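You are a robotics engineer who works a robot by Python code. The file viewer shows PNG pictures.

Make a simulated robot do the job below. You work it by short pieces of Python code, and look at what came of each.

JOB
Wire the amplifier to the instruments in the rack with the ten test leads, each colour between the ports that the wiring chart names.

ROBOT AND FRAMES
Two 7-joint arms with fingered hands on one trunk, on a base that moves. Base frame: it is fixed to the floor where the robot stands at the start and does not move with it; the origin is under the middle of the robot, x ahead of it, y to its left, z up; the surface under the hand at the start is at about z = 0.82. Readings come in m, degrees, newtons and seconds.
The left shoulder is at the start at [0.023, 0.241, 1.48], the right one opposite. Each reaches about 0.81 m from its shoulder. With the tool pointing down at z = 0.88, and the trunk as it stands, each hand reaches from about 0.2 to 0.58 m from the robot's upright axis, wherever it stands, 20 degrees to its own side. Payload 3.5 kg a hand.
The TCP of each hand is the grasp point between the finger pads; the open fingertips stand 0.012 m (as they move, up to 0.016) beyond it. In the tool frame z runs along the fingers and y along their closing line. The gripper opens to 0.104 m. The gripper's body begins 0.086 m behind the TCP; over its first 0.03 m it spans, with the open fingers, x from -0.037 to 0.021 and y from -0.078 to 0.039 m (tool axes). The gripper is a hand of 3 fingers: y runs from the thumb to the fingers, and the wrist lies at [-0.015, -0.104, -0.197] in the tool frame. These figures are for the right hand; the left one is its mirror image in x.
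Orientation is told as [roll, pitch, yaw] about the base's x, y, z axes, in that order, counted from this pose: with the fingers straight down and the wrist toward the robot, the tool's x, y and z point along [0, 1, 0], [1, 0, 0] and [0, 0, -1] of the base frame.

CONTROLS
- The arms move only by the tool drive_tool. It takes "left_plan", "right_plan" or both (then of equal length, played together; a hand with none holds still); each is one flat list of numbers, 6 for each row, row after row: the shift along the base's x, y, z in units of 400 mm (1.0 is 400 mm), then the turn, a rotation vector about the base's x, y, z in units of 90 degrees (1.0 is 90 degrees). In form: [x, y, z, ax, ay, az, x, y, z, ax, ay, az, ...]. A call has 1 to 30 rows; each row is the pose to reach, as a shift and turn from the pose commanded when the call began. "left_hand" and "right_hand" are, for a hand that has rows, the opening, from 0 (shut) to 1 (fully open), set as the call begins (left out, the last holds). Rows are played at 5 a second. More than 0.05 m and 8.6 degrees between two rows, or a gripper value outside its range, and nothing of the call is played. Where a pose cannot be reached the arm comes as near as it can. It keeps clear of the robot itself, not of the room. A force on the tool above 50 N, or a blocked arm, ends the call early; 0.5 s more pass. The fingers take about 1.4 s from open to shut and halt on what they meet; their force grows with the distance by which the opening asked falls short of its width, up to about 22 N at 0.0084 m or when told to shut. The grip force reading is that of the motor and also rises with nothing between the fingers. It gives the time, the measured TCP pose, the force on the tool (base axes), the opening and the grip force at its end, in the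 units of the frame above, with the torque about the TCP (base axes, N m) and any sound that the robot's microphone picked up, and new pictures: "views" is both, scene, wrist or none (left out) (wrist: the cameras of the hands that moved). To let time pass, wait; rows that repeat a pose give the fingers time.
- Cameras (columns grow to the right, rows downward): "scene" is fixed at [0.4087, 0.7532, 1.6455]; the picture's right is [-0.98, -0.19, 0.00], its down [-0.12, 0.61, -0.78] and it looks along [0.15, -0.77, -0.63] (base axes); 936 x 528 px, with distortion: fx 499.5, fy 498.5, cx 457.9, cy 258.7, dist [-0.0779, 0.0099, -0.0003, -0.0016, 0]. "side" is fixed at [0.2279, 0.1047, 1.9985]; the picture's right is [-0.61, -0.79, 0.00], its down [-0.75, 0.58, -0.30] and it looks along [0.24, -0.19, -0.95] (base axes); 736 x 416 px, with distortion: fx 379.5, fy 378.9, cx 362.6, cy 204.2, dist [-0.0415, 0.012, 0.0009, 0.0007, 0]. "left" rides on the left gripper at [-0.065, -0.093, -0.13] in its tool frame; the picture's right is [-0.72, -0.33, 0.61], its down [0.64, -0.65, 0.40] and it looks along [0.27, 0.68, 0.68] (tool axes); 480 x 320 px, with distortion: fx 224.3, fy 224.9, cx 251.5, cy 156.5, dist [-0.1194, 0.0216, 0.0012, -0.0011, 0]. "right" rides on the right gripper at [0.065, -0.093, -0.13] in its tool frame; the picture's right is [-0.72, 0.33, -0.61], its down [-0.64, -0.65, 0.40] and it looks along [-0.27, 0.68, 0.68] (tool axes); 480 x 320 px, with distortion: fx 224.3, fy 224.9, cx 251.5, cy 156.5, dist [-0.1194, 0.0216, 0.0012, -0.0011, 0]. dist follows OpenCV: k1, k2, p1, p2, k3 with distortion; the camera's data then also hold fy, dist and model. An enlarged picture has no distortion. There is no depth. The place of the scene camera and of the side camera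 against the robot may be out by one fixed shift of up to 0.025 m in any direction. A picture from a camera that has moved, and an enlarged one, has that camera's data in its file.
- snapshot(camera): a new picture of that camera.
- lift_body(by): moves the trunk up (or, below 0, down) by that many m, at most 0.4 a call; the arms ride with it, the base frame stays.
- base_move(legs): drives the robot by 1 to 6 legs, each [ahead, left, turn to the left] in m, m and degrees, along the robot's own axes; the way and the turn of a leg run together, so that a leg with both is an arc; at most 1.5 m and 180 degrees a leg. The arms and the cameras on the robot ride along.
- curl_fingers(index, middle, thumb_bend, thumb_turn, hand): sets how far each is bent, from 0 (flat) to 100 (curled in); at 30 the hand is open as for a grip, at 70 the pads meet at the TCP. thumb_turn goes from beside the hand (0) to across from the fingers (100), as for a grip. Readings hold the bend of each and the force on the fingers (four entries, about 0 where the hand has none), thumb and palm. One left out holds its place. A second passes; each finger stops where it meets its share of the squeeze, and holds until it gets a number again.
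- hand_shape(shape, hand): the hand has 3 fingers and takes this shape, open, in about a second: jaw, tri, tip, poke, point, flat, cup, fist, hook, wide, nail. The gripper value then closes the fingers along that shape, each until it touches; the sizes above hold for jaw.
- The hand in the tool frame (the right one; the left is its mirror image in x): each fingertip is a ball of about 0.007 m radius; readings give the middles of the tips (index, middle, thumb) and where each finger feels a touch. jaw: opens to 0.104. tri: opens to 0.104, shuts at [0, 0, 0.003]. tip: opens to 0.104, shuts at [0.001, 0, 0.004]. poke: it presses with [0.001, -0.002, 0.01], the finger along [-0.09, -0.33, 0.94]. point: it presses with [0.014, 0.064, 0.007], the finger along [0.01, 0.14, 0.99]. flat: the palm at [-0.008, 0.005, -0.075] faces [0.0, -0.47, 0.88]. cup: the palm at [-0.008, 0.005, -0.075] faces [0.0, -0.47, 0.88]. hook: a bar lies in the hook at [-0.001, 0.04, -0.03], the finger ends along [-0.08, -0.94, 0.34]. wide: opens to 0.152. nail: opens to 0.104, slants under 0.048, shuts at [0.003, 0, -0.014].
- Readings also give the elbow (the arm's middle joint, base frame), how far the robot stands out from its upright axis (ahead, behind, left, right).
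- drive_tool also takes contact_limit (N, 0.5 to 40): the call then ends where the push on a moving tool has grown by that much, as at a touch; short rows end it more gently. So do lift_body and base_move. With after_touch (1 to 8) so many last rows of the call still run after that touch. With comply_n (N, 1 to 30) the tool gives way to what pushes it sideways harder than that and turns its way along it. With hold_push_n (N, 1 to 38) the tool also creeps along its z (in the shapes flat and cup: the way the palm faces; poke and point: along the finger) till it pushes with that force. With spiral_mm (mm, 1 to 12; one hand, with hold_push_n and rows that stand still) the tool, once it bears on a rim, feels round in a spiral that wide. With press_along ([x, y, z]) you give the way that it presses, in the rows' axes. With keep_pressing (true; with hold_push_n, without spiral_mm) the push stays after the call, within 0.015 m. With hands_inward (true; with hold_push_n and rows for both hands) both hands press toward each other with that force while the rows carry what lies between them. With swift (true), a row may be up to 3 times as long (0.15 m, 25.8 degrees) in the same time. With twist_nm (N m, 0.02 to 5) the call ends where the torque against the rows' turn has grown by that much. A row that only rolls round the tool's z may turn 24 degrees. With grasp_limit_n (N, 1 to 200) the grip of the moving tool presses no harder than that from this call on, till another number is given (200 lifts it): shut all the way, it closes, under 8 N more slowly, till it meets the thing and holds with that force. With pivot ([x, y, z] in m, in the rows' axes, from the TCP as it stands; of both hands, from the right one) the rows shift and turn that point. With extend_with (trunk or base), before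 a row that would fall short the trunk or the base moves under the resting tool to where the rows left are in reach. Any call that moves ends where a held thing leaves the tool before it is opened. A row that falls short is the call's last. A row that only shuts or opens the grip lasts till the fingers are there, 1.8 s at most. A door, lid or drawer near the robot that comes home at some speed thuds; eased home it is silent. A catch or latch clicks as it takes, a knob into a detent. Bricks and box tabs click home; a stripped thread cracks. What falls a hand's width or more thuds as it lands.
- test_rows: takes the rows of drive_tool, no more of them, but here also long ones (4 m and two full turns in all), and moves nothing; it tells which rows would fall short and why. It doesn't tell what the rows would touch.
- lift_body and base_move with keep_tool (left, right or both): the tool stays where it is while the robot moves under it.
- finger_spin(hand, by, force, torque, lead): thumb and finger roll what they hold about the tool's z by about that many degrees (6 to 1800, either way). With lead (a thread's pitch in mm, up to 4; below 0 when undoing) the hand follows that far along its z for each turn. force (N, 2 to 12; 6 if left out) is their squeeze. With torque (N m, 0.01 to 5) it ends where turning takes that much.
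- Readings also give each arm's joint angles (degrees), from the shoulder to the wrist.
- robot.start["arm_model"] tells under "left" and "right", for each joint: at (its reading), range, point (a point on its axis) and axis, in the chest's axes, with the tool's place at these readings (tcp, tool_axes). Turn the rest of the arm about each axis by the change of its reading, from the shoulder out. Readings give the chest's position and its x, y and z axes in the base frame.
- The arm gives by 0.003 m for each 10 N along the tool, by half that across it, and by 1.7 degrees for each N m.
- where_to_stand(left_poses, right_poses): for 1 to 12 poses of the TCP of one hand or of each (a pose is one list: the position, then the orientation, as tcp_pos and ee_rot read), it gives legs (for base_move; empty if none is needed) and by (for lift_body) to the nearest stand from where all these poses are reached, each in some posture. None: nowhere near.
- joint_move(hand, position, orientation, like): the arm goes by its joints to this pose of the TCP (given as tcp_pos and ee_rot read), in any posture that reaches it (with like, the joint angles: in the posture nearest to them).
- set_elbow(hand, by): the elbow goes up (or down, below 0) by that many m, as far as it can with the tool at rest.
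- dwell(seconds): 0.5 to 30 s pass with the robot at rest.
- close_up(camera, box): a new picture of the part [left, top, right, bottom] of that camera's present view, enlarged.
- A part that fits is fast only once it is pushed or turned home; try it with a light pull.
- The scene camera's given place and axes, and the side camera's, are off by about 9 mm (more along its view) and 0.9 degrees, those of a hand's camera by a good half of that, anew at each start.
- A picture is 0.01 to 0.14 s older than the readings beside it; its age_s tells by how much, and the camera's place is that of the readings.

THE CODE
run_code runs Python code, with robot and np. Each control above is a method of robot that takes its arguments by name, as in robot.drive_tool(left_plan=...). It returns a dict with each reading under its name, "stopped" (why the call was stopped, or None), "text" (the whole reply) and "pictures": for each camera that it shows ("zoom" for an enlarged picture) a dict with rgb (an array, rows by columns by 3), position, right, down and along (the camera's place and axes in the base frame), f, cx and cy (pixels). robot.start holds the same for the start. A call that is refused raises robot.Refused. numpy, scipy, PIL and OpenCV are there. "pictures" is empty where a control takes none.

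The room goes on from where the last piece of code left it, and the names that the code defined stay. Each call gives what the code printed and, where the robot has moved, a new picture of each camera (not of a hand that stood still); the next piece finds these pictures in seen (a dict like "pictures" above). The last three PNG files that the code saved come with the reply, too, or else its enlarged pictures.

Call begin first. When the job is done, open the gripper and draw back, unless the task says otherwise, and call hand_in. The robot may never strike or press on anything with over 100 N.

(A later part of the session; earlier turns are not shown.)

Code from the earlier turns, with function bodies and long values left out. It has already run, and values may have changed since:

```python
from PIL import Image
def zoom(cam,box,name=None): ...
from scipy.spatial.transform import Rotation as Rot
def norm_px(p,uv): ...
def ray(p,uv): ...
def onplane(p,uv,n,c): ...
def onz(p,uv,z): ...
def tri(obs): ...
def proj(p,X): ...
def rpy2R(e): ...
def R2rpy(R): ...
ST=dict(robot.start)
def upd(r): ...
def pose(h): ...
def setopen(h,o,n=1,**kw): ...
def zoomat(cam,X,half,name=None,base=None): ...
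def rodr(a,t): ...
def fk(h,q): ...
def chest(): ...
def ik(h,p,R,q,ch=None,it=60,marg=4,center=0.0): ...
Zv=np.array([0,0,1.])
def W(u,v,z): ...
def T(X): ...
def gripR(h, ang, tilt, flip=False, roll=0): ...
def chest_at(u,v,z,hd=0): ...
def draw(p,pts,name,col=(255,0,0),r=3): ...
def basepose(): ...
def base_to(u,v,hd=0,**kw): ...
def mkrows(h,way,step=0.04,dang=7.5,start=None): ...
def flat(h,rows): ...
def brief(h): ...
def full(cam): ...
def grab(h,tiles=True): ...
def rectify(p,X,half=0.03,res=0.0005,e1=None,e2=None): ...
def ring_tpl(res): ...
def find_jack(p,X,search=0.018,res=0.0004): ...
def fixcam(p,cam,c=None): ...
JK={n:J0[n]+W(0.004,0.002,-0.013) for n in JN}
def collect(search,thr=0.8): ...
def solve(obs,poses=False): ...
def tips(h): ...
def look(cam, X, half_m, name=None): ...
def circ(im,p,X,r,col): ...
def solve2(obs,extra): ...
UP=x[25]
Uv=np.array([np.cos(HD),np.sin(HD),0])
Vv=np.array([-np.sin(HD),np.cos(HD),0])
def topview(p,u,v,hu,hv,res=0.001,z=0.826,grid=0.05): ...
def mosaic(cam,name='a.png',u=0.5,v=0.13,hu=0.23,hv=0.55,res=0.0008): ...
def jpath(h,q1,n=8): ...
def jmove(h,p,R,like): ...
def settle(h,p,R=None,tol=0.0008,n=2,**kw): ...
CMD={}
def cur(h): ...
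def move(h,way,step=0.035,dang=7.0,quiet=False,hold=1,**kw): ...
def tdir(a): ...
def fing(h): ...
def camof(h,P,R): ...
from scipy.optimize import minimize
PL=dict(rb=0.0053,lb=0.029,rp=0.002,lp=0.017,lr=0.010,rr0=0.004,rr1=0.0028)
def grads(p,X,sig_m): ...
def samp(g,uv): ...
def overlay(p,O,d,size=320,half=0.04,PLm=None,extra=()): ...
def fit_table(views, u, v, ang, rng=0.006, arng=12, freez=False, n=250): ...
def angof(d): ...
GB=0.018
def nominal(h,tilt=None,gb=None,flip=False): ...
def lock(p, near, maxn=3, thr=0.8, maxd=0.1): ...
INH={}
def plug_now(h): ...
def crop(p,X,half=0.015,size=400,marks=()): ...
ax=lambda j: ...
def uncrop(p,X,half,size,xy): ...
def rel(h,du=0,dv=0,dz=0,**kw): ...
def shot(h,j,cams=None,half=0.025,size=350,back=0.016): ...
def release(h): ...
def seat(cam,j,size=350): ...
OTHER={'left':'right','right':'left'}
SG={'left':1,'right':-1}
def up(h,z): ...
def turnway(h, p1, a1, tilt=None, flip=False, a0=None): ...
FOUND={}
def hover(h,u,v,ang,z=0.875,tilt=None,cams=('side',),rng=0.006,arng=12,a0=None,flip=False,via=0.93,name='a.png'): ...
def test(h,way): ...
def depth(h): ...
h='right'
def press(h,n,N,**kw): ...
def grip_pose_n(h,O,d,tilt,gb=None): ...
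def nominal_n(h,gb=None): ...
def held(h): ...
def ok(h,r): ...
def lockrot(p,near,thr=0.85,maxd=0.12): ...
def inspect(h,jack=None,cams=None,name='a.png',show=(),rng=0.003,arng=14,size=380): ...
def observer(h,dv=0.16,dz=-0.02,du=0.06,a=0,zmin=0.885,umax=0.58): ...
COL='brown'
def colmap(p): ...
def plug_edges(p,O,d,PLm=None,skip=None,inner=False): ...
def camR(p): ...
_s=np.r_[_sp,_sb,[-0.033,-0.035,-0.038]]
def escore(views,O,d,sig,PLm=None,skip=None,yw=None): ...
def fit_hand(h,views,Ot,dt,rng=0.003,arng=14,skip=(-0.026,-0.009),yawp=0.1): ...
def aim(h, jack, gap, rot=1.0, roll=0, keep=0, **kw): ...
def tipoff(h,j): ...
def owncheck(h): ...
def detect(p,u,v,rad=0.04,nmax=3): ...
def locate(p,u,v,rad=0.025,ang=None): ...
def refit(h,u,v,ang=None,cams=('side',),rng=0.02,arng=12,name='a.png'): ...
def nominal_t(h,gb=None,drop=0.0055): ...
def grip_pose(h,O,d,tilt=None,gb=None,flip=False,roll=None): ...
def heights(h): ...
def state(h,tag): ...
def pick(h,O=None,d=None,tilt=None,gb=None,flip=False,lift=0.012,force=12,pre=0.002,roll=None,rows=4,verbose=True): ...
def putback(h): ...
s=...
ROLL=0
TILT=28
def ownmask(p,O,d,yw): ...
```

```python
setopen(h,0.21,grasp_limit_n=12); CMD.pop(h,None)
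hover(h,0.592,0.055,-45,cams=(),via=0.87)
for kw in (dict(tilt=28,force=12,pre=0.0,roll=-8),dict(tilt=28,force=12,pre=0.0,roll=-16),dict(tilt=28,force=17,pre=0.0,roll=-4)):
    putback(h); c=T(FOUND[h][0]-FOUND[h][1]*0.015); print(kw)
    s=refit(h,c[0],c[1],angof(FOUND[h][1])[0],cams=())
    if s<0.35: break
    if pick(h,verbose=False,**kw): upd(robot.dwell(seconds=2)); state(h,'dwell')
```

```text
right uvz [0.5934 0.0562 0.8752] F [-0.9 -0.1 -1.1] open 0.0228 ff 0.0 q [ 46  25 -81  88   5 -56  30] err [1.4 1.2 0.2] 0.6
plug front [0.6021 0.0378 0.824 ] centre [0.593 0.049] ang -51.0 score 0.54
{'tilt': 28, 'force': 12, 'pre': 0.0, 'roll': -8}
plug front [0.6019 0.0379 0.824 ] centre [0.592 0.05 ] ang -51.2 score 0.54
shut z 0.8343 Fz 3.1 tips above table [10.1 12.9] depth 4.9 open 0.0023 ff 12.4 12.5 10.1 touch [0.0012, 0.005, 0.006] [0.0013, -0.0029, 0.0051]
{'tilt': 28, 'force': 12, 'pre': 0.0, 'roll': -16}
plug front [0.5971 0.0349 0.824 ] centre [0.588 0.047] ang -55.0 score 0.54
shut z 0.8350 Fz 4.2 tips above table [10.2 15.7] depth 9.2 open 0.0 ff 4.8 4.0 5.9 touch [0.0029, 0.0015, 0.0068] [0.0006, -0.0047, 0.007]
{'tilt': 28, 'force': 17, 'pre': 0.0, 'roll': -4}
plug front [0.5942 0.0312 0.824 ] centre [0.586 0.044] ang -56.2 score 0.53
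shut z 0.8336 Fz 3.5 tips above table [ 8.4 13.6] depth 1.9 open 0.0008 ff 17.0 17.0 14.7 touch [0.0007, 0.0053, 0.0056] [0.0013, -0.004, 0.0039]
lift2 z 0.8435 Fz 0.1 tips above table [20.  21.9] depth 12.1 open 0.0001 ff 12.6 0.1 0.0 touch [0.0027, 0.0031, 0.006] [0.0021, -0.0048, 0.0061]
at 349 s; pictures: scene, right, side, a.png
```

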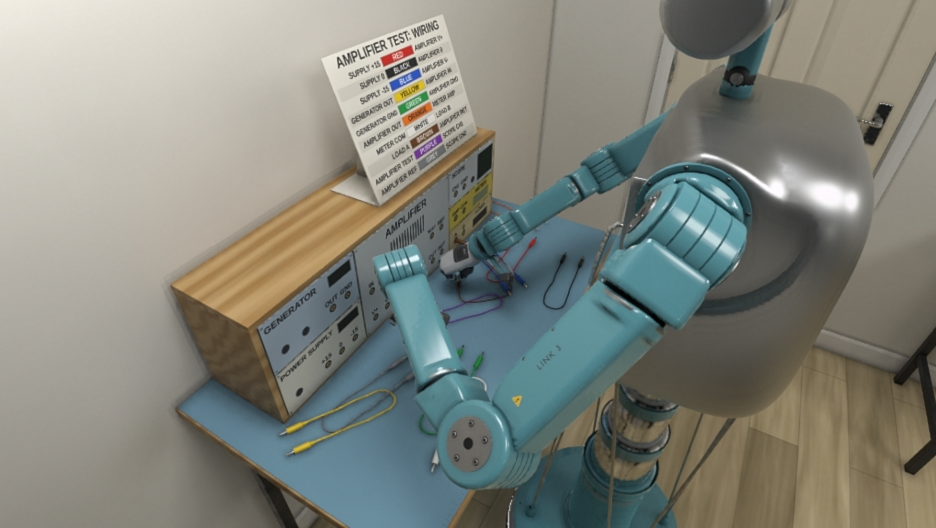

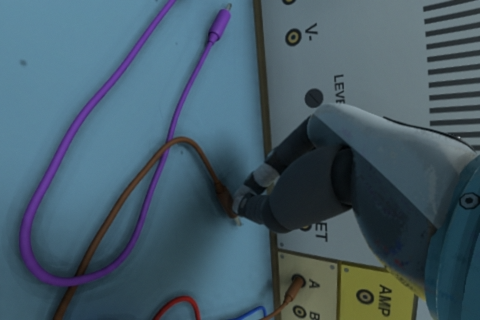

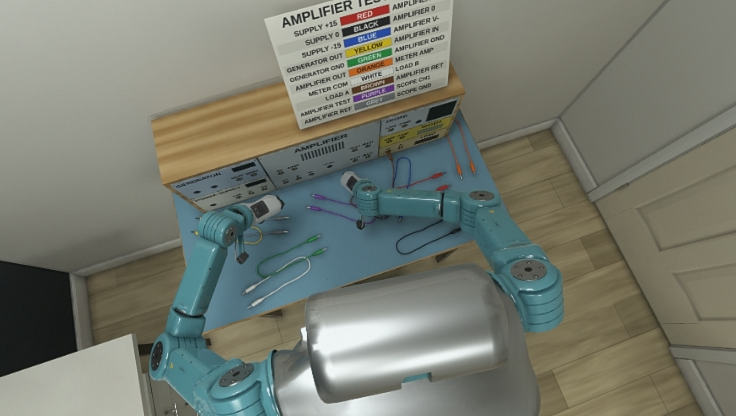

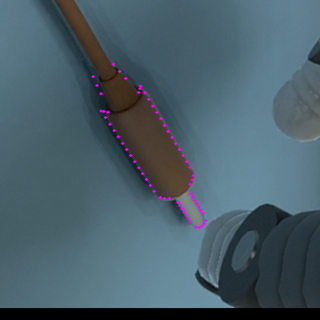

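```python
def rolled(h,ang,tilt,roll,flip=False):
    R=gripR(h,ang,tilt,flip); ax=np.cross(R[:,1],Zv); return rodr(ax/np.linalg.norm(ax),np.radians(roll))@R
def base_to(u,v,hd=0,**kw):
    b=basepose(); a=np.radians(b[2]); d=np.array([u-b[0],v-b[1]]); legs=[]
    if abs(hd-b[2])>2.0: legs.append([0.,0.,float(hd-b[2])]); a=np.radians(hd)
    if np.linalg.norm(d)>0.006: legs.append([float(d[0]*np.cos(a)+d[1]*np.sin(a)),float(-d[0]*np.sin(a)+d[1]*np.cos(a)),0.])
    if legs:
        r=upd(robot.base_move(legs=legs,**kw)); CMD.clear(); print('base',basepose().round(3),r['stopped']); return r
def body(z,**kw):
    by=z-chest()[0][2]
    if abs(by)>0.01: r=upd(robot.lift_body(by=float(np.clip(by,-0.4,0.4)),**kw)); CMD.clear(); print('chest',T(chest()[0]).round(3),r['stopped'])
setopen('right',0.21,grasp_limit_n=12)
move('right',[(W(0.56,0.04,0.9),None),(W(0.52,0.0,0.97),gripR('right',-30,10))],quiet=True)
print('leg feet',[T(onz(fixcam(seen['scene'],'scene'),uv,0)).round(2) for uv in[(554,417)]])
base_to(0.09,0.0,0)
upd(robot.hand_shape(shape='nail',hand='right')); setopen('right',0.08); setopen('left',0.2)
RA,RB,TB=35,40,35
def ho_A(h,C,ang=0,roll=None):
    R=rolled(h,ang,0,RA if roll is None else roll); return C-R@np.array([-0.003*SG[h],0,-0.0095]),R
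def ho_B(h,C,ang=0,roll=None,tilt=None):
    R=rolled(h,ang,TB if tilt is None else tilt,RB if roll is None else roll); return C-R@np.array([0,0,0.0025]),R
C=W(0.50,0.0,0.97)
PA,RAm=ho_A('right',C); PB,RBm=ho_B('left',C-Uv*0.019)
print(test('right',[(PA,RAm)])); move('right',[(PA,RAm)])
print(test('left',[(PB-RBm[:,2]*0.08,RBm),(PB-RBm[:,2]*0.03,RBm),(PB,RBm)]))
move('left',[(PB-RBm[:,2]*0.06-Uv*0.01,RBm)])
```

```text
leg feet [array([ 0.35, -0.29, -0.  ])]
base [ 0.089 -0.003  1.135] None
every row is in reach
right fingertips at the last pose, as now bent (base frame): [[0.474, -0.16, 0.98], [0.475, -0.193, 0.998], [0.467, -0.178, 0.968]]
right uvz [0.5022 0.0067 0.9626] F [-0.1  0.3 -0.2] open 0.0088 ff 0.0 q [ 40  30 -62  82 121 -44 -85] err [-0.8  1.2  0.4] 0.2
every row is in reach
left fingertips at the last pose, as now bent (base frame): [[0.45, -0.173, 0.98], [0.444, -0.122, 1.002], [0.458, -0.147, 0.958]]
left uvz [0.4346 0.0334 1.0093] F [-0.9 -0.2  0. ] open 0.0196 ff 0.2 q [  2  40 -40 120  94 -17 -93] err [-0.5  0.5  0.1] 0.2
at 362 s; pictures: scene, right, left, side
```

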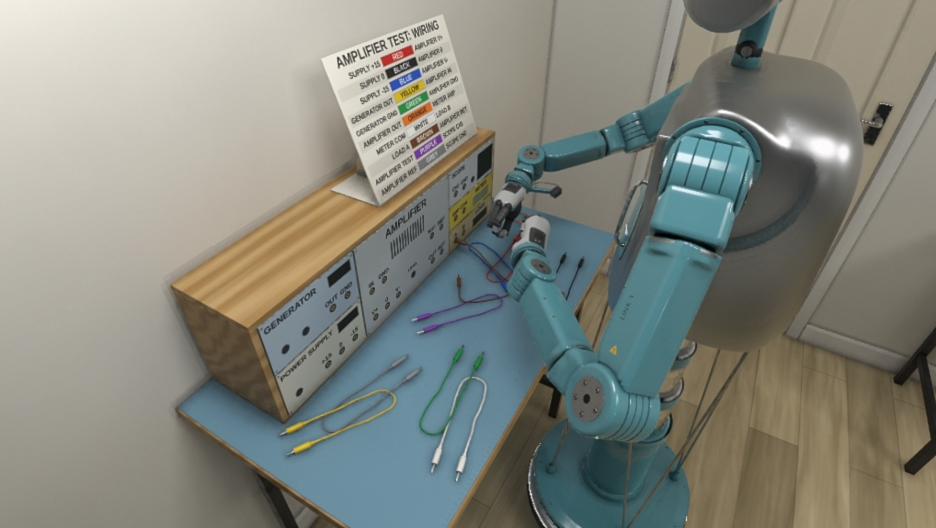

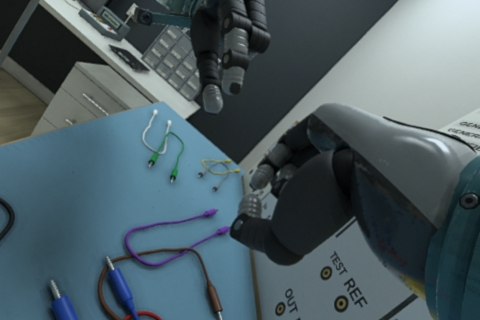

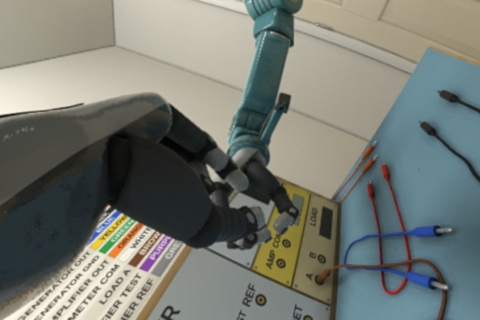

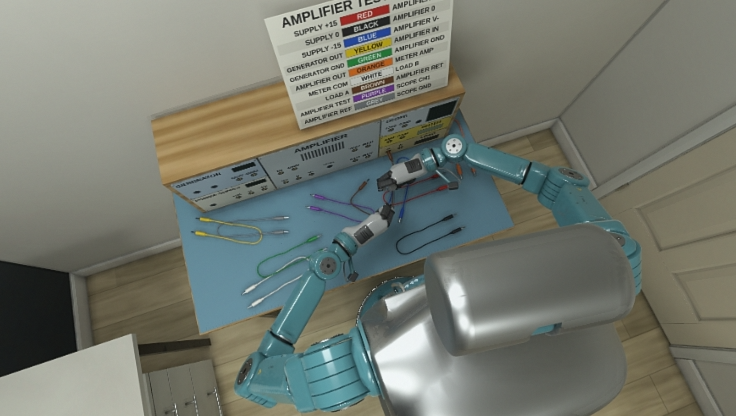

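```python
r=move('left',[(PB-RBm[:,2]*0.025-Uv*0.002,RBm),(PB,None)],step=0.004,contact_limit=2,hold=2)
fing('left');fing('right'); print(brief('right'))
ims=[]
for c in('right','left','side','scene'):
    p=look(c,C-Uv*0.01,0.05); ims.append(overlay(p,C+Uv*0.005,Uv,400,0.05))
Image.fromarray(np.hstack(ims)).save('a.png')
```

```text
left uvz [0.4795 0.0029 0.9715] F [0.7 0.1 0.4] open 0.0196 ff 0.2 q [   7   28  -40  104  100  -22 -104] err [-0.1  1.6 -0.1] 0.3
  open 0.0196 ff 0.2 [0.0, 0.0, 0.0, 0.0, 0.0, 0.1] tips [[-0.0006, 0.0172, 0.0037], [0.0093, -0.0038, -0.0473], [-0.0003, -0.0177, 0.0027]] touch None
  open 0.0088 ff 0.0 [0.0, 0.0, 0.0, 0.0, 0.0, 0.1] tips [[0.0032, 0.0109, -0.0135], [-0.0098, -0.003, -0.0472], [0.003, -0.0125, -0.016]] touch [[0.0027, 0.0031, 0.006], None, [0.0021, -0.0048, 0.0061]]
right uvz [0.5021 0.0066 0.9627] F [ 0.1 -0.5  0. ] open 0.0088 ff 0.0 q [ 40  30 -62  82 121 -44 -85]
at 366 s; pictures: scene, left, side, a.png
```

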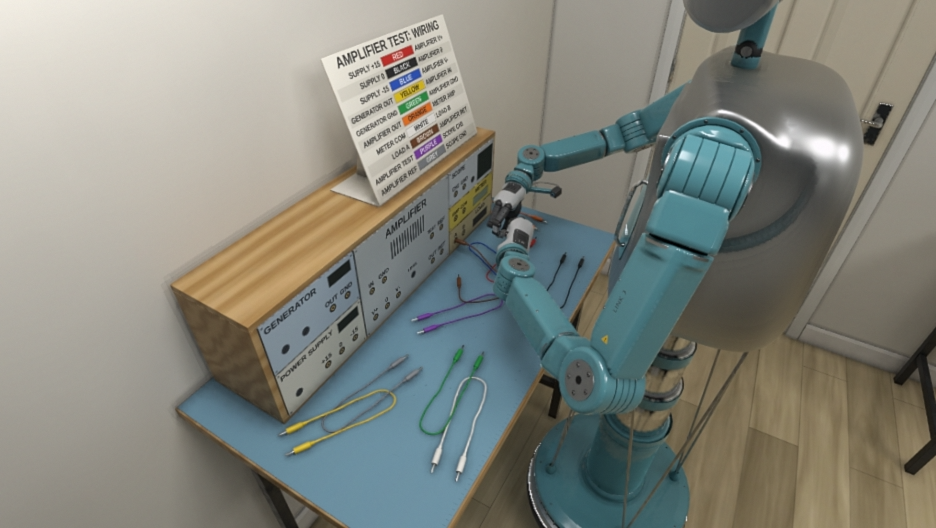

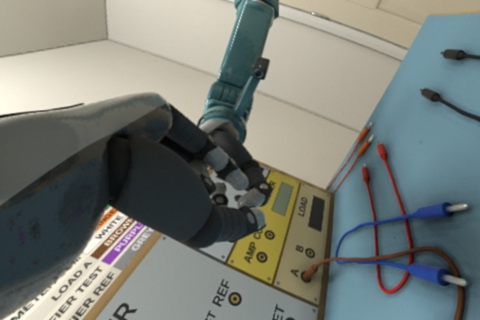

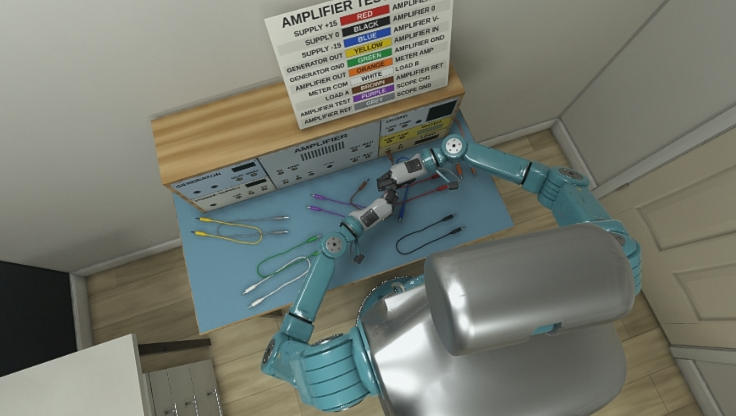

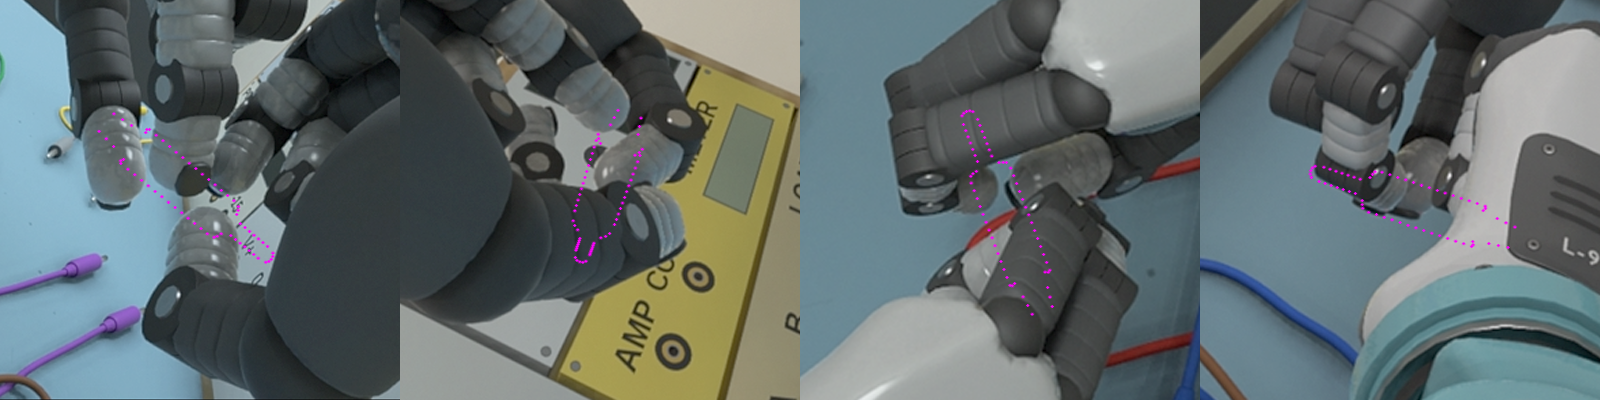

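```python
HP={'idxtip':(0.002,0.02,-0.005,0.009),'idxPIP':(0.004,0.050,-0.03,0.011),'midPIP':(-0.016,0.042,-0.033,0.011),'midDIP':(-0.012,0.012,-0.033,0.009),'body1':(-0.022,0.024,-0.09,0.016),'body2':(0.006,0.024,-0.09,0.016),
    'thumbIP':(0,-0.035,-0.016,0.01),'thumbbase':(0,-0.05,-0.08,0.022),'flange':(-0.015,-0.07,-0.153,0.042),'wrist':(-0.015,-0.104,-0.197,0.058),'cam':(0.065,-0.093,-0.13,0.027)}
PLUGGED={'A':'brown'}
def clear(h,P,R,skipj=None):
    out=[]
    for n,(x,y,z,r) in HP.items():
        X=T(P+R@np.array([x*(1 if h=='right' else -1),y,z]))
        du=UP-X[0]; dz=X[2]-1.087; dv=max(X[1]-0.56,-0.285-X[1])
        d=np.linalg.norm(np.maximum([du,dz,dv],0)) if max(du,dz,dv)>0 else max(du,dz,dv)
        out.append((d-r,n,'rack'))
        if X[2]>1.05 and -0.22<X[1]<0.2: out.append((0.68+(X[2]-1.087)*0.3-X[0]-r,n,'chart'))
        if n in('cam','wrist','flange','thumbbase'): out.append((X[2]-0.83-r,n,'table'))
        for j in PLUGGED:
            if j==skipj: continue
            J=T(JK[j]); out.append((np.linalg.norm([max(0,UP-0.042-X[0]),X[1]-J[1],X[2]-J[2]])-r-0.0055,n,j))
    d,n,w=min(out); return round(d*1000),n,w
GA=0.0055
def nail_pose(h,O,d,tilt=0,gb=None,flip=False):
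    a=angof(d)[0]; R=gripR(h,a,tilt,flip); c=O-tdir(a)*(GA if gb is None else gb); c[2]=0.8195+0.009
    return c-R@np.array([-0.0025*SG[h],0,-0.0143]),R
def shape(h,s,o):
    if ST[h+'_shape']!=s: upd(robot.hand_shape(shape=s,hand=h))
    setopen(h,o,grasp_limit_n=200)
def npick(h,O=None,d=None,tilt=0,gb=None,flip=False,lift=0.015,N=3):
    if O is None: O,d=FOUND[h]
    P,R=nail_pose(h,O,d,tilt,gb,flip); c=clear(h,P,R); print('clear',c)
    if c[0]<3: return False
    move(h,[(P+Zv*0.035,R)],quiet=True,hold=0,step=0.02); r=move(h,[(P+Zv*0.012,None)],quiet=True,hold=2,step=0.005,contact_limit=3)
    if r['stopped']: print('touched early'); state(h,''); return False
    e=P+Zv*0.012-pose(h)[0]; e[2]=0
    move(h,[(P+e*0.7+Zv*0.008,None),(P+e*0.7-Zv*0.003,None)],step=0.002,contact_limit=2.0,quiet=True)
    press(h,3,N); 
    if heights(h).min()>11.5: state(h,'too high'); return False
    press(h,8,N,**{h+'_hand':0.0},grasp_limit_n=8); setopen(h,0.0,n=4,grasp_limit_n=200); state(h,'shut')
    CMD[h]=(pose(h)[0],R)
    if lift: rel(h,0,0,lift,step=0.005,quiet=True,hold=3); state(h,'lift')
    t=np.array(ST[h+'_fingertips']); m=(t[0]+t[2])/2; dt=R.T@tdir(angof(d)[0]); INH[h]=(m+R.T@(-Zv*0.0045)+dt*(GA if gb is None else gb),dt)
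    return held(h)
def hover(h,u,v,ang,z=0.865,tilt=0,cams=(),rng=0.02,a0=None,flip=False,via=0.93,name='a.png',plugang='same'):
    P=W(u,v,z); R=gripR(h,ang,tilt,flip); c=clear(h,P,R)
    if c[0]<5: print('no room',c); return 0
    up(h,via); way=turnway(h,np.r_[P[:2],max(z,via)],ang,tilt,flip,a0)+[(P,None)]
    t=test(h,way)
    if not t.startswith('every row'): print(t); return 0
    r=move(h,way)
    if r['stopped'] or r['err'][0]>0.01: return 0
    return refit(h,u,v,ang if plugang=='same' else plugang,cams,rng,12,name)
move('left',[(PB-RBm[:,2]*0.06-Uv*0.01,None),(W(0.45,0.25,1.0),None)],quiet=True)
setopen('right',0.21)
s=hover('right',0.583,0.044,-56)
if s>0.35:
    npick('right'); p=look('right',pose('right')[0],0.04); Image.fromarray(overlay(p,*plug_now('right'),400,0.04)).save('b.png')
```

```text
right uvz [0.583  0.0438 0.865 ] F [-0.1 -0.5  0.6] open 0.022 ff 0.1 q [ 49   8 -78  68  27 -47  37] err [-0.  -0.2  0. ] 0.4
plug front [0.5938 0.0331 0.824 ] centre [0.584 0.044] ang -48.7 score 0.33
at 372 s; pictures: scene, right, left, side, a.png
```

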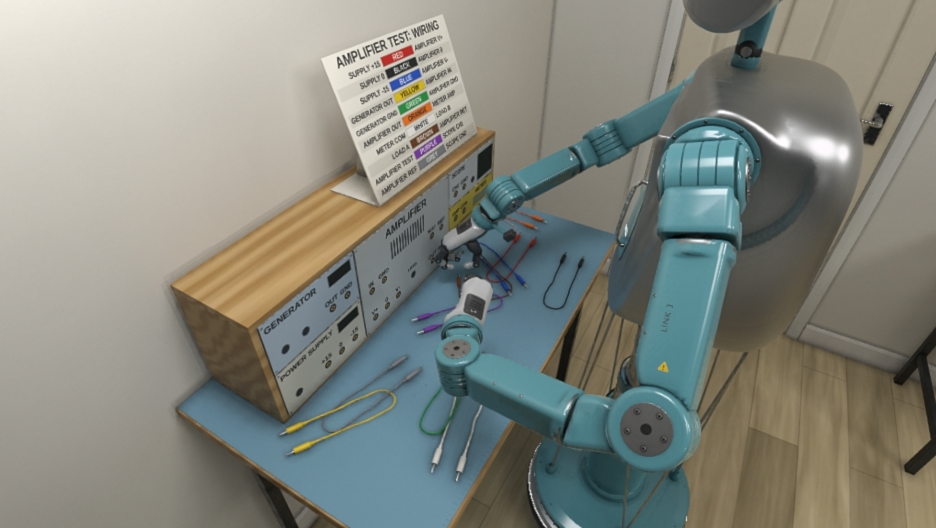

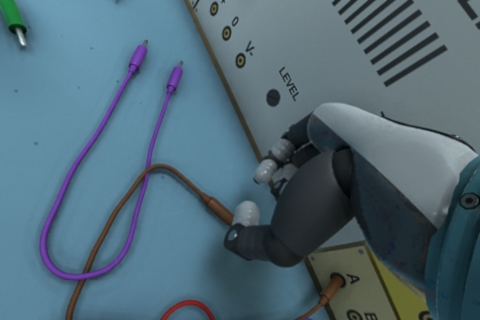

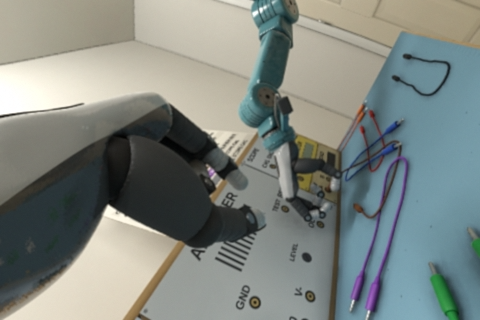

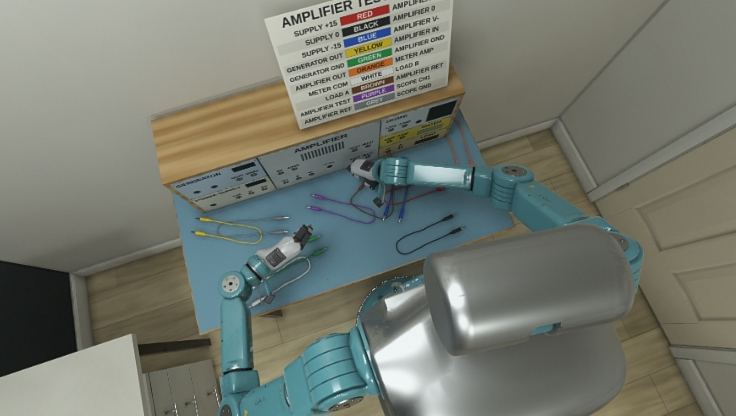

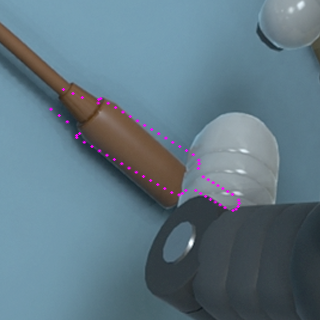

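```python
hover.__defaults__=(0.895,)+hover.__defaults__[1:]
rel('right',0,0,0.03,quiet=True)
s=refit('right',0.583,0.044,-56,cams=())
if s>0.42:
    npick('right'); p=look('right',pose('right')[0],0.04); Image.fromarray(overlay(p,*plug_now('right'),400,0.04)).save('b.png')
```

```text
plug front [0.5898 0.0303 0.824 ] centre [0.582 0.043] ang -59.4 score 0.54
clear (14, 'midPIP', 'rack')
shut z 0.8126 Fz 3.8 tips above table [6.8 9.7] depth 0.0 open 0.005 ff 22.0 21.1 18.0 touch [0.0041, 0.0052, -0.0135] [0.0037, -0.0058, -0.0148]
lift z 0.8265 Fz -0.2 tips above table [20.7 23.7] depth 0.0 open 0.0045 ff 22.3 18.6 18.5 touch [0.002, 0.0048, -0.0142] [0.0036, -0.006, -0.0151]
at 384 s; pictures: scene, right, side, a.png, b.png
```

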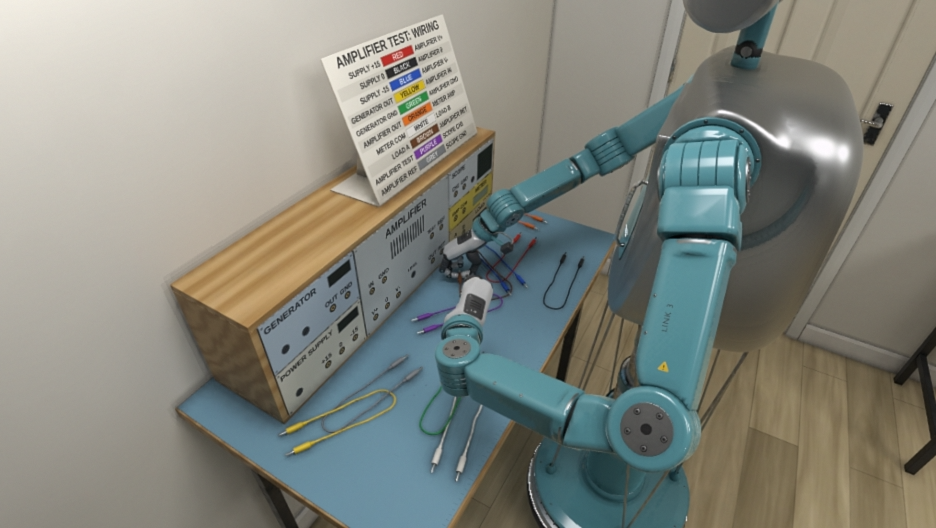

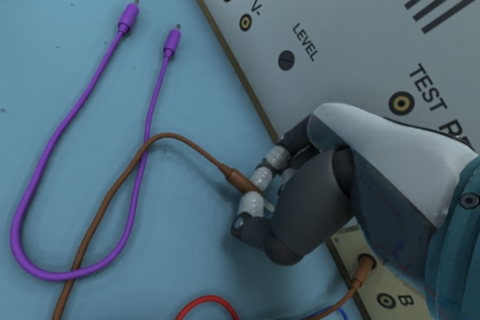

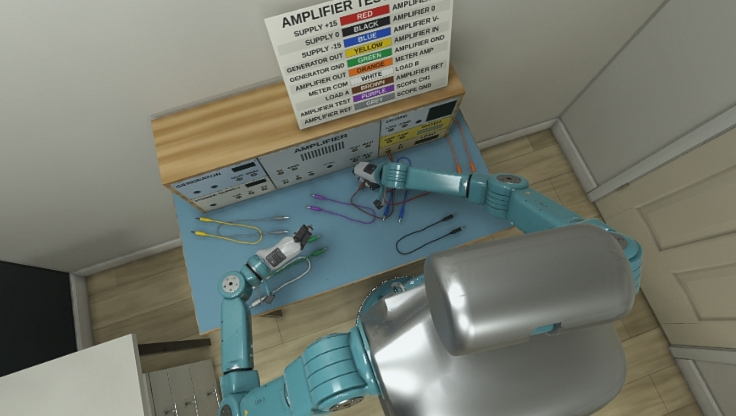

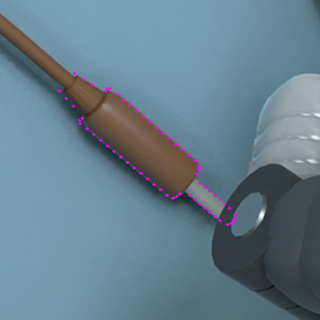

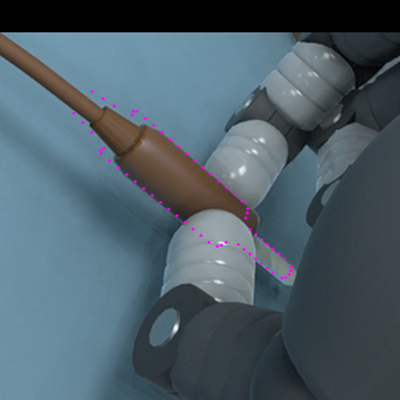

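```python
def ownfit(h,name=None):
    # pose in the nail pinch from the hand's own view: along, height, pitch (yaw weakly)
    P,R=pose(h); O,d=INH[h]; t=np.array(ST[h+'_fingertips']); m=(t[0]+t[2])/2; gb=(O-m)@d
    p=look(h,P+R@(O-d*0.012),0.042); e1=np.array([0,1.,0]); d=d-e1*d[1]; d/=np.linalg.norm(d); e2=np.cross(d,e1); e2*=-np.sign(e2[2])
    def od(x):
        dd=d*np.cos(np.radians(x[2]))+e2*np.sin(np.radians(x[2])); return m+e2*x[1]*1e-3+dd*(gb+x[0]*1e-3),dd
    def cost(x,sig): O,dd=od(x); return -escore([p],P+R@O,R@dd,sig)+0.001*x[1]**2
    c=sorted([np.array([a,b,pt]) for a in np.arange(-6,6.1,2) for b in np.arange(-4,3.1,1.4) for pt in np.arange(-21,22,3.)],key=lambda x:cost(x,0.001))[:3]
    s=min([minimize(cost,x,args=(0.0004,),method='Nelder-Mead',options=dict(initial_simplex=np.vstack([x,x+np.diag([1,0.7,2])]),xatol=0.05,fatol=5e-4)) for x in c],key=lambda s:s.fun)
    INH[h]=od(s.x); print('own fit: pinch %.1f mm behind front, height %.1f, pitch %.1f, score %.2f'%(gb*1e3+s.x[0],s.x[1],s.x[2],-s.fun))
    im=overlay(p,*plug_now(h),320,0.04)
    if name: Image.fromarray(im).save(name)
    return im,-s.fun
GH=0.0245
def take(A,ang=0):
    B=OTHER[A]; im,sc=ownfit(A); ims=[im]
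    if sc<0.3: Image.fromarray(im).save('a.png'); raise SystemExit('poor fit')
    Ow,dw=plug_now(A); t=np.array(ST[A+'_fingertips']); gb=(INH[A][0]-(t[0]+t[2])/2)@INH[A][1]; g=min(0.0265,max(GH-0.003,gb+0.0175))
    PB,RBm=ho_B(B,Ow-dw*g,ang); M=Rot.from_rotvec(np.cross(tdir(ang),dw)).as_matrix(); RBm=M@RBm; PB=Ow-dw*g-RBm@np.array([0,0,0.0022])
    shape(B,'tip',0.21)
    out=np.cross(dw,Zv); out*=np.sign(out@Vv)*SG[B]
    way=[(PB-RBm[:,2]*0.07+out*0.05,RBm),(PB-RBm[:,2]*0.03,None)]; t=test(B,way+[(PB,None)])
    if not t.startswith('every row'): raise SystemExit(t)
    r=move(B,way,quiet=True,hold=2)
    e=PB-RBm[:,2]*0.03-pose(B)[0]
    r=move(B,[(PB+e*0.7,None)],step=0.004,contact_limit=2.5,hold=2,quiet=True)
    e=PB-pose(B)[0]; print('B off',(RBm.T@e*1000).round(1),r['stopped'] and 'touch',ST[B+'_finger forces'])
    if np.linalg.norm(e)>0.003: raise SystemExit('B not there')
    setopen(B,0.0,n=4,grasp_limit_n=18); state(B,'B shut')
    tt=ST[B+'_touch']; 
    ims.append(crop(look(A,Ow-dw*0.012,0.04),Ow-dw*0.012,0.04,320)); Image.fromarray(np.hstack(ims)).save('a.png')
    P,R=pose(B); INH[B]=(R.T@(Ow-P),R.T@dw); return ims
A='right'
ok(A,rel(A,-0.015,0,0.04,step=0.015,quiet=True))
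PA,RAm=ho_A(A,W(0.52,0.0,0.96)); ok(A,move(A,[(PA,RAm)],step=0.02,dang=6,hold=2)); state(A,'A')
ims=take(A)
```

```text
right uvz [0.5215 0.0055 0.9516] F [-0.4 -0.1  0.2] open 0.0046 ff 22.3 q [  82   21 -136   74   42   42   32] err [-1.5  0.1 -0.6] 0.3
A z 0.9516 Fz 0.2 tips above table [147.  139.2] depth 0.0 open 0.0046 ff 22.3 19.3 18.5 touch [0.0032, 0.0041, -0.013] [0.003, -0.0053, -0.0143]
own fit: pinch 5.8 mm behind front, height -5.3, pitch 6.3, score 0.35
B off [-1.3  0.3 -0.3] None [0.0, 0.1, 0.0, 0.0, 0.0, 0.0]
B shut z 0.9580 Fz -0.4 tips above table [142.2 131.2] depth 0.0 open 0.0059 ff 17.9 17.0 16.6 touch [-0.0003, 0.0057, 0.0033] [0.0015, -0.004, 0.0023]
at 395 s; pictures: scene, right, left, side, a.png
```

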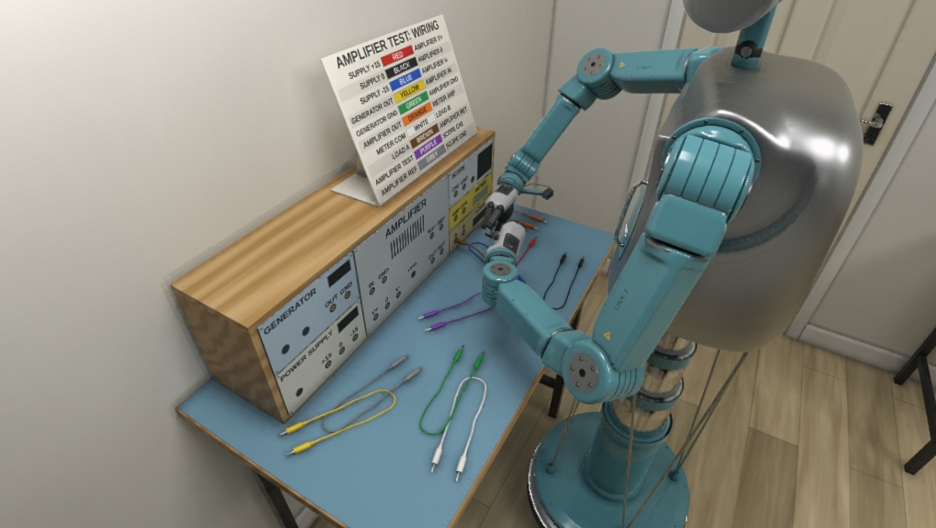

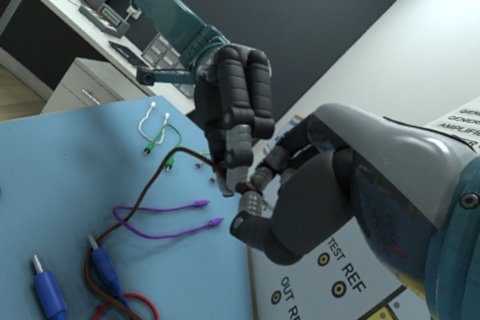

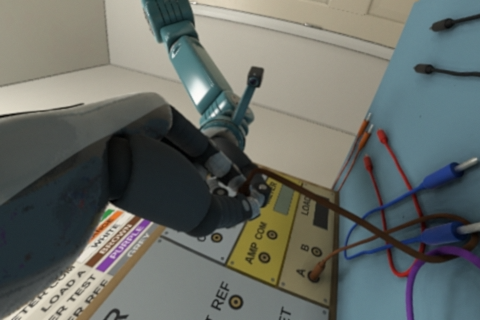

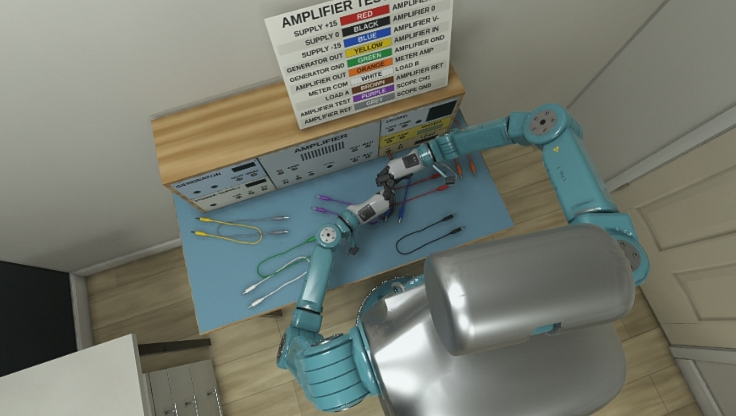

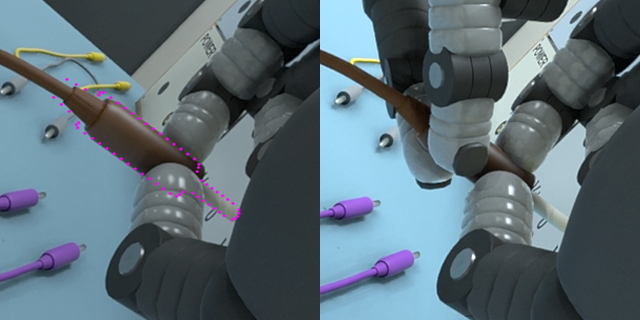

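```python
def letgo(A):
    setopen(A,0.17); P,R=cur(A); t=plug_now(OTHER[A])[1]
    move(A,[(P-R[:,2]*0.03+t*0.004,None)],step=0.008,quiet=True,hold=0,contact_limit=4)
    move(A,[(P-R[:,2]*0.05+Vv*SG[A]*0.09,None)],quiet=True,hold=0)
def level(h,tilt=None):
    # orientation with the plug along the ports' axis and the closing line level
    O,d=INH[h]; y=np.array([0,1.,0]); y-=d*(y@d); y/=np.linalg.norm(y); yw=-SG[h]*Vv
    return np.c_[Uv,yw,np.cross(Uv,yw)]@np.c_[d,y,np.cross(d,y)].T
def present(h,j,gap=0.035,via=None,**kw):
    R=level(h); O,d=INH[h]; P=JK[j]-Uv*gap-R@(O+d*PL['lp']); print('tilt %.0f'%np.degrees(np.arcsin(R[:,2]@Uv)),'clear at home',clear(h,P+Uv*(gap+0.017),R))
    way=(via or [])+[(P-Uv*0.03+Zv*0.02,R),(P,None)]; t=test(h,way+[(P+Uv*(gap+0.025),None)])
    if not t.startswith('every row'): raise SystemExit(t)
    ok(h,move(h,way,step=0.025,dang=6,hold=2,**kw))
def observer(h,dv=0.16,dz=0.02,du=0.0,a=3,zmin=0.89,umax=0.585):
    o=OTHER[h]; X=T(plug_now(h)[0]); P=W(min(X[0]+du,umax),X[1]+SG[o]*dv,max(zmin,X[2]+dz)); R=gripR(o,SG[o]*a,25)
    c=clear(o,P,R)
    if c[0]<8: print('observer no room',c); return False
    p0=cur(o)[0]; zz=max(p0[2],P[2]+0.03,0.94)
    way=[(np.r_[P[:2],zz]-Uv*0.03,R),(P,None)]
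    t=test(o,way)
    if not t.startswith('every row'): print('observer:',t); return False
    move(o,way,quiet=True); return True
letgo('right'); state('left','B')
B='left'; present(B,'RET'); observer(B); vs=inspect(B,'RET',show=['side'],arng=24,rng=0.003); print(T(ST['right_elbow']))
```

```text
B z 0.9583 Fz 0.1 tips above table [142.5 131.6] depth 4.9 open 0.0057 ff 8.2 7.2 6.9 touch [-0.0002, 0.0067, 0.0023] [0.0006, -0.0041, 0.0009]
tilt 35 clear at home (18, 'midPIP', 'rack')
left uvz [0.5853 0.0003 0.865 ] F [-0.5 -0.2  0.6] open 0.0058 ff 8.2 q [ 28  11 -48  76  41 -40 -68] err [ 2.1 -0.5  0.5] 0.5
 score 0.43 dx [ 0.1  0.4 -0.8  0.1  0.8  0.2] yaw/pitch [-0.7 -1.8] tool O [18.   0.7 14.4] tip-port uvz mm [-32.9  -1.4   0.3]
[ 0.3807 -0.4003  1.2792]
at 405 s; pictures: scene, right, left, side, a.png
```

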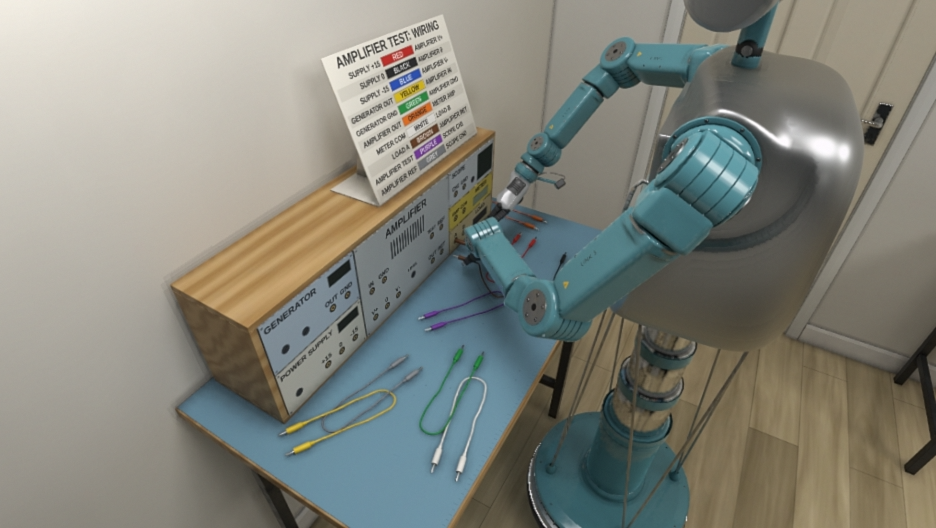

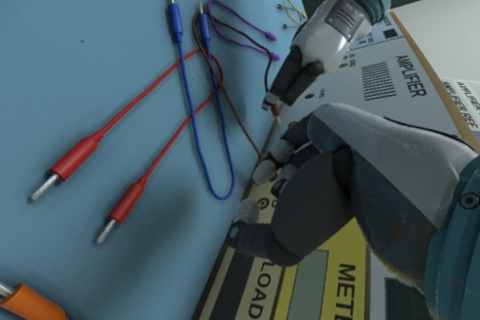

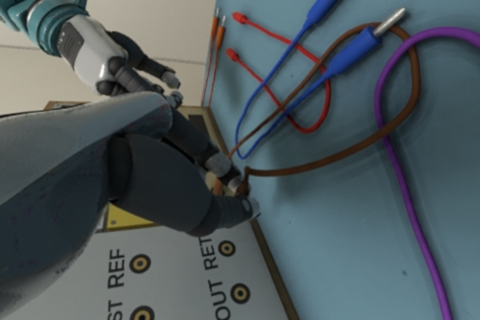

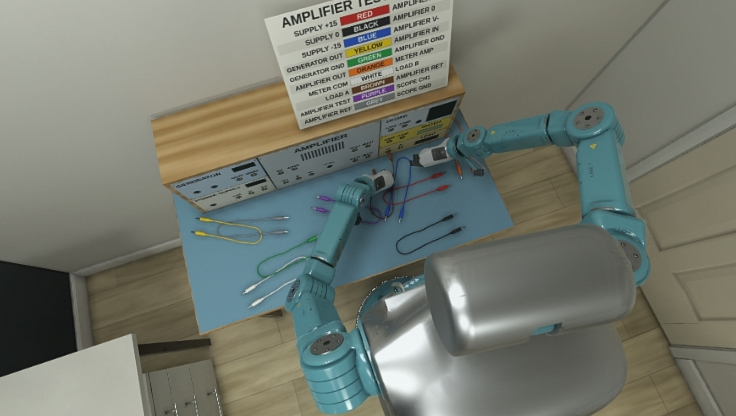

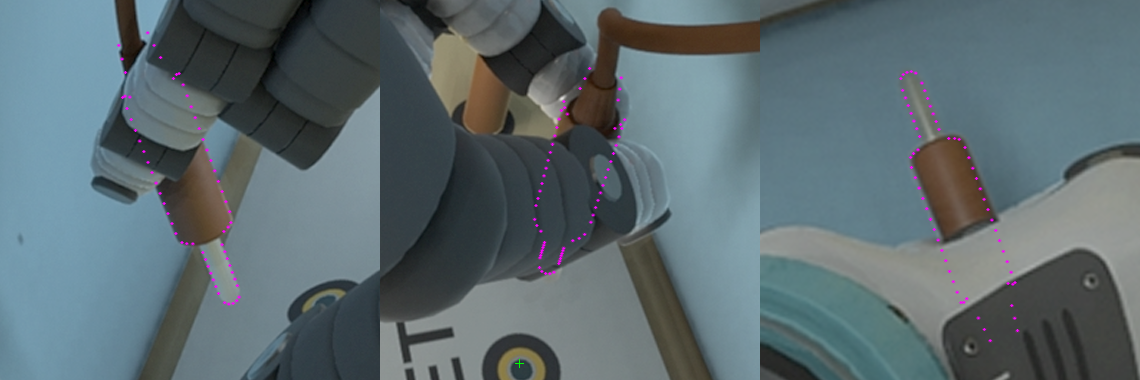

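```python
def inspect(h,jack,cams=None,name='a.png',rng=0.003,arng=16,size=320):
    P,R=pose(h); Ow,dw=plug_now(h); vs={}; cams=cams or [OTHER[h],'side']
    for c in cams:
        p=look(c,Ow,0.04)
        if c!=h:
            rv=lockrot(look(c,JK[jack],0.06),JK[jack])
            if rv is not None:
                Rc=Rot.from_rotvec(rv*0.8).as_matrix()
                for k in('right','down','along'): p[k]=Rc@p[k]
        vs[c]=p
    O,d,s,x=fit_hand(h,[(vs[c],(P,R),1.) for c in cams],*INH[h],rng=rng,arng=arng,skip=(-0.04,-0.013)); INH[h]=(O,d); Ow,dw=plug_now(h)
    sc=[round(escore([vs[c]],Ow,dw,0.0004,skip=(-0.04,-0.013)),2) for c in cams]
    print('fit',sc,'dx',x.round(1),'yaw/pitch',np.round(angof(dw),1),'tip-port',(tipoff(h,jack)*1000).round(1))
    ims=[overlay(p,Ow,dw,size,0.035,extra=[JK[jack]]) for p in vs.values()]
    if name: Image.fromarray(np.hstack(ims)).save(name)
    return ims,sc
def enter(h,j):
    ok(h,aim(h,j,0.008,step=0.008,hold=2,quiet=True))
    ok(h,aim(h,j,0.003,rot=0,step=0.003,hold=2,quiet=True,contact_limit=4))
    o=tipoff(h,j)
    if np.hypot(o[1],o[2])>0.0009: rel(h,0,-o[1]*0.7,-o[2]*0.7,quiet=True,hold=2)
    print('before port',(tipoff(h,j)*1000).round(1))
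    r=rel(h,0.011,step=0.001,contact_limit=3,quiet=True); o=tipoff(h,j); print('entered',(o*1000).round(1),'F',T(ST[h+'_force']).round(1))
    if o[0]<0.0038:
        rel(h,-0.004,quiet=True,step=0.002); return False
    return True
def home(h,j,N=20):
    setopen(h,0.0,n=2,grasp_limit_n=N); snap=False
    for i in range(9):
        r=rel(h,0.004 if i<3 else 0.0028,step=0.0012,quiet=True,contact_limit=14); F=T(ST[h+'_force']); o=tipoff(h,j)
        print('  depth %.1f F %s ff %.0f open %.4f'%(o[0]*1e3,F.round(1),ST[h+'_finger_force'],ST[h+'_opening']))
        if 'snap' in str(r.get('heard','')): snap=True; break
        if F[0]<-21 or o[0]>0.025 or not held(h): break
    return snap
def finish(h,j,obs=None):
    release(h); PLUGGED[j]=COL; return seat(obs or OTHER[h],j,320)
ims,sc=inspect(B,'RET')
if min(sc)>0.3 and enter(B,'RET'):
    if home(B,'RET'): ims.append(finish(B,'RET'))
Image.fromarray(np.hstack(ims)).save('a.png')
```

```text
fit [np.float64(0.41), np.float64(0.39)] dx [-0.   0.9 -0.3 -0.7  0.2 -0. ] yaw/pitch [ 0.8 -2.1] tip-port [-33.   -1.3   0.4]
before port [-5.6  0.4 -0.3]
entered [ 4.9 -0.1  0.1] F [-2.1  0.1 -0.5]
  depth 7.6 F [-5.1  1.4  0.2] ff 20 open 0.0067
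  depth 12.8 F [-2.4  1.3  0.7] ff 11 open 0.0050
  depth 13.8 F [-8.2  0.9 -0.4] ff 20 open 0.0023
at 416 s; pictures: scene, left, side, a.png
```

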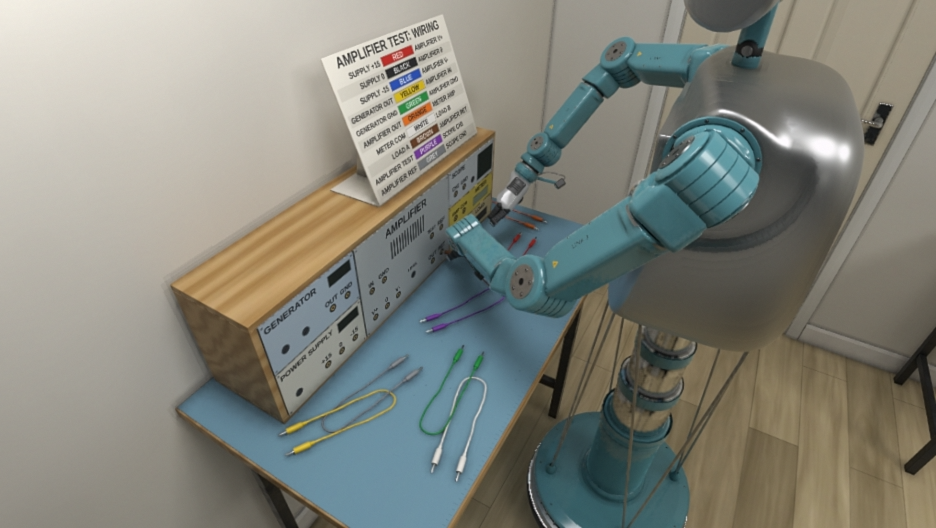

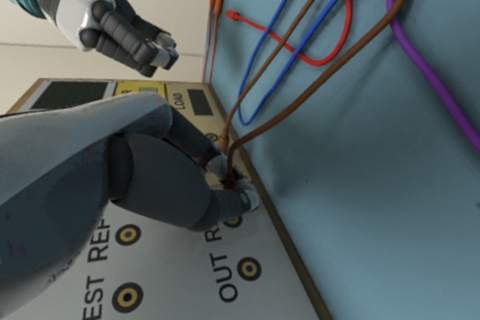

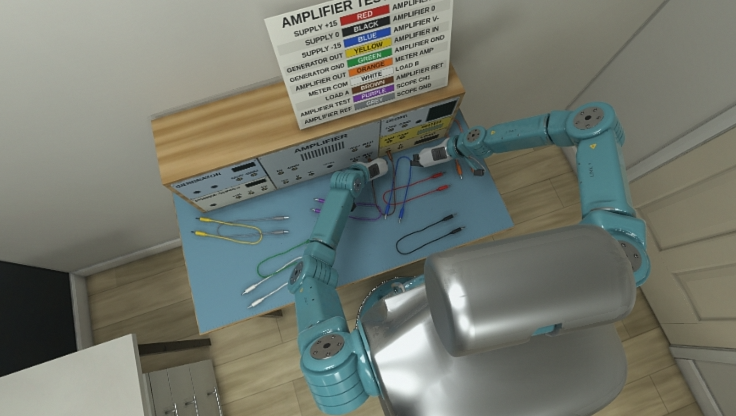

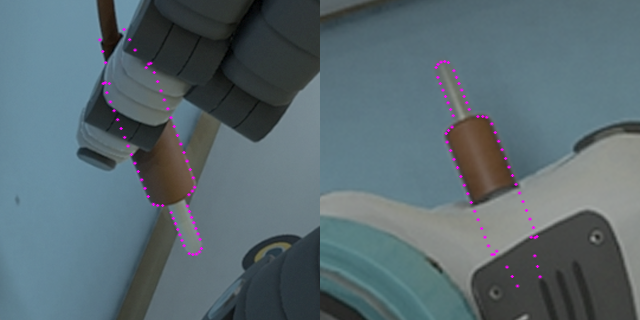

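```python
fing(B); print(brief(B)); Image.fromarray(np.hstack(shot(B,'RET',['right','left','side','scene'],half=0.03,size=380,back=0.02))).save('a.png')
```

```text
open 0.0023 ff 19.7 [0.3, 0.0, 0.0, 0.1, 0.0, 0.0] tips [[-0.0028, 0.004, 0.0035], [0.0092, -0.0022, -0.0584], [-0.0009, -0.0039, 0.0018]] touch [[-0.0011, 0.0087, -0.0155], None, None]
left uvz [0.6318 0.0026 0.8604] F [-8.2  0.9 -0.4] open 0.0023 ff 19.7 q [ 36   7 -50  61  52 -34 -80]
at 416 s; pictures: a.png
```

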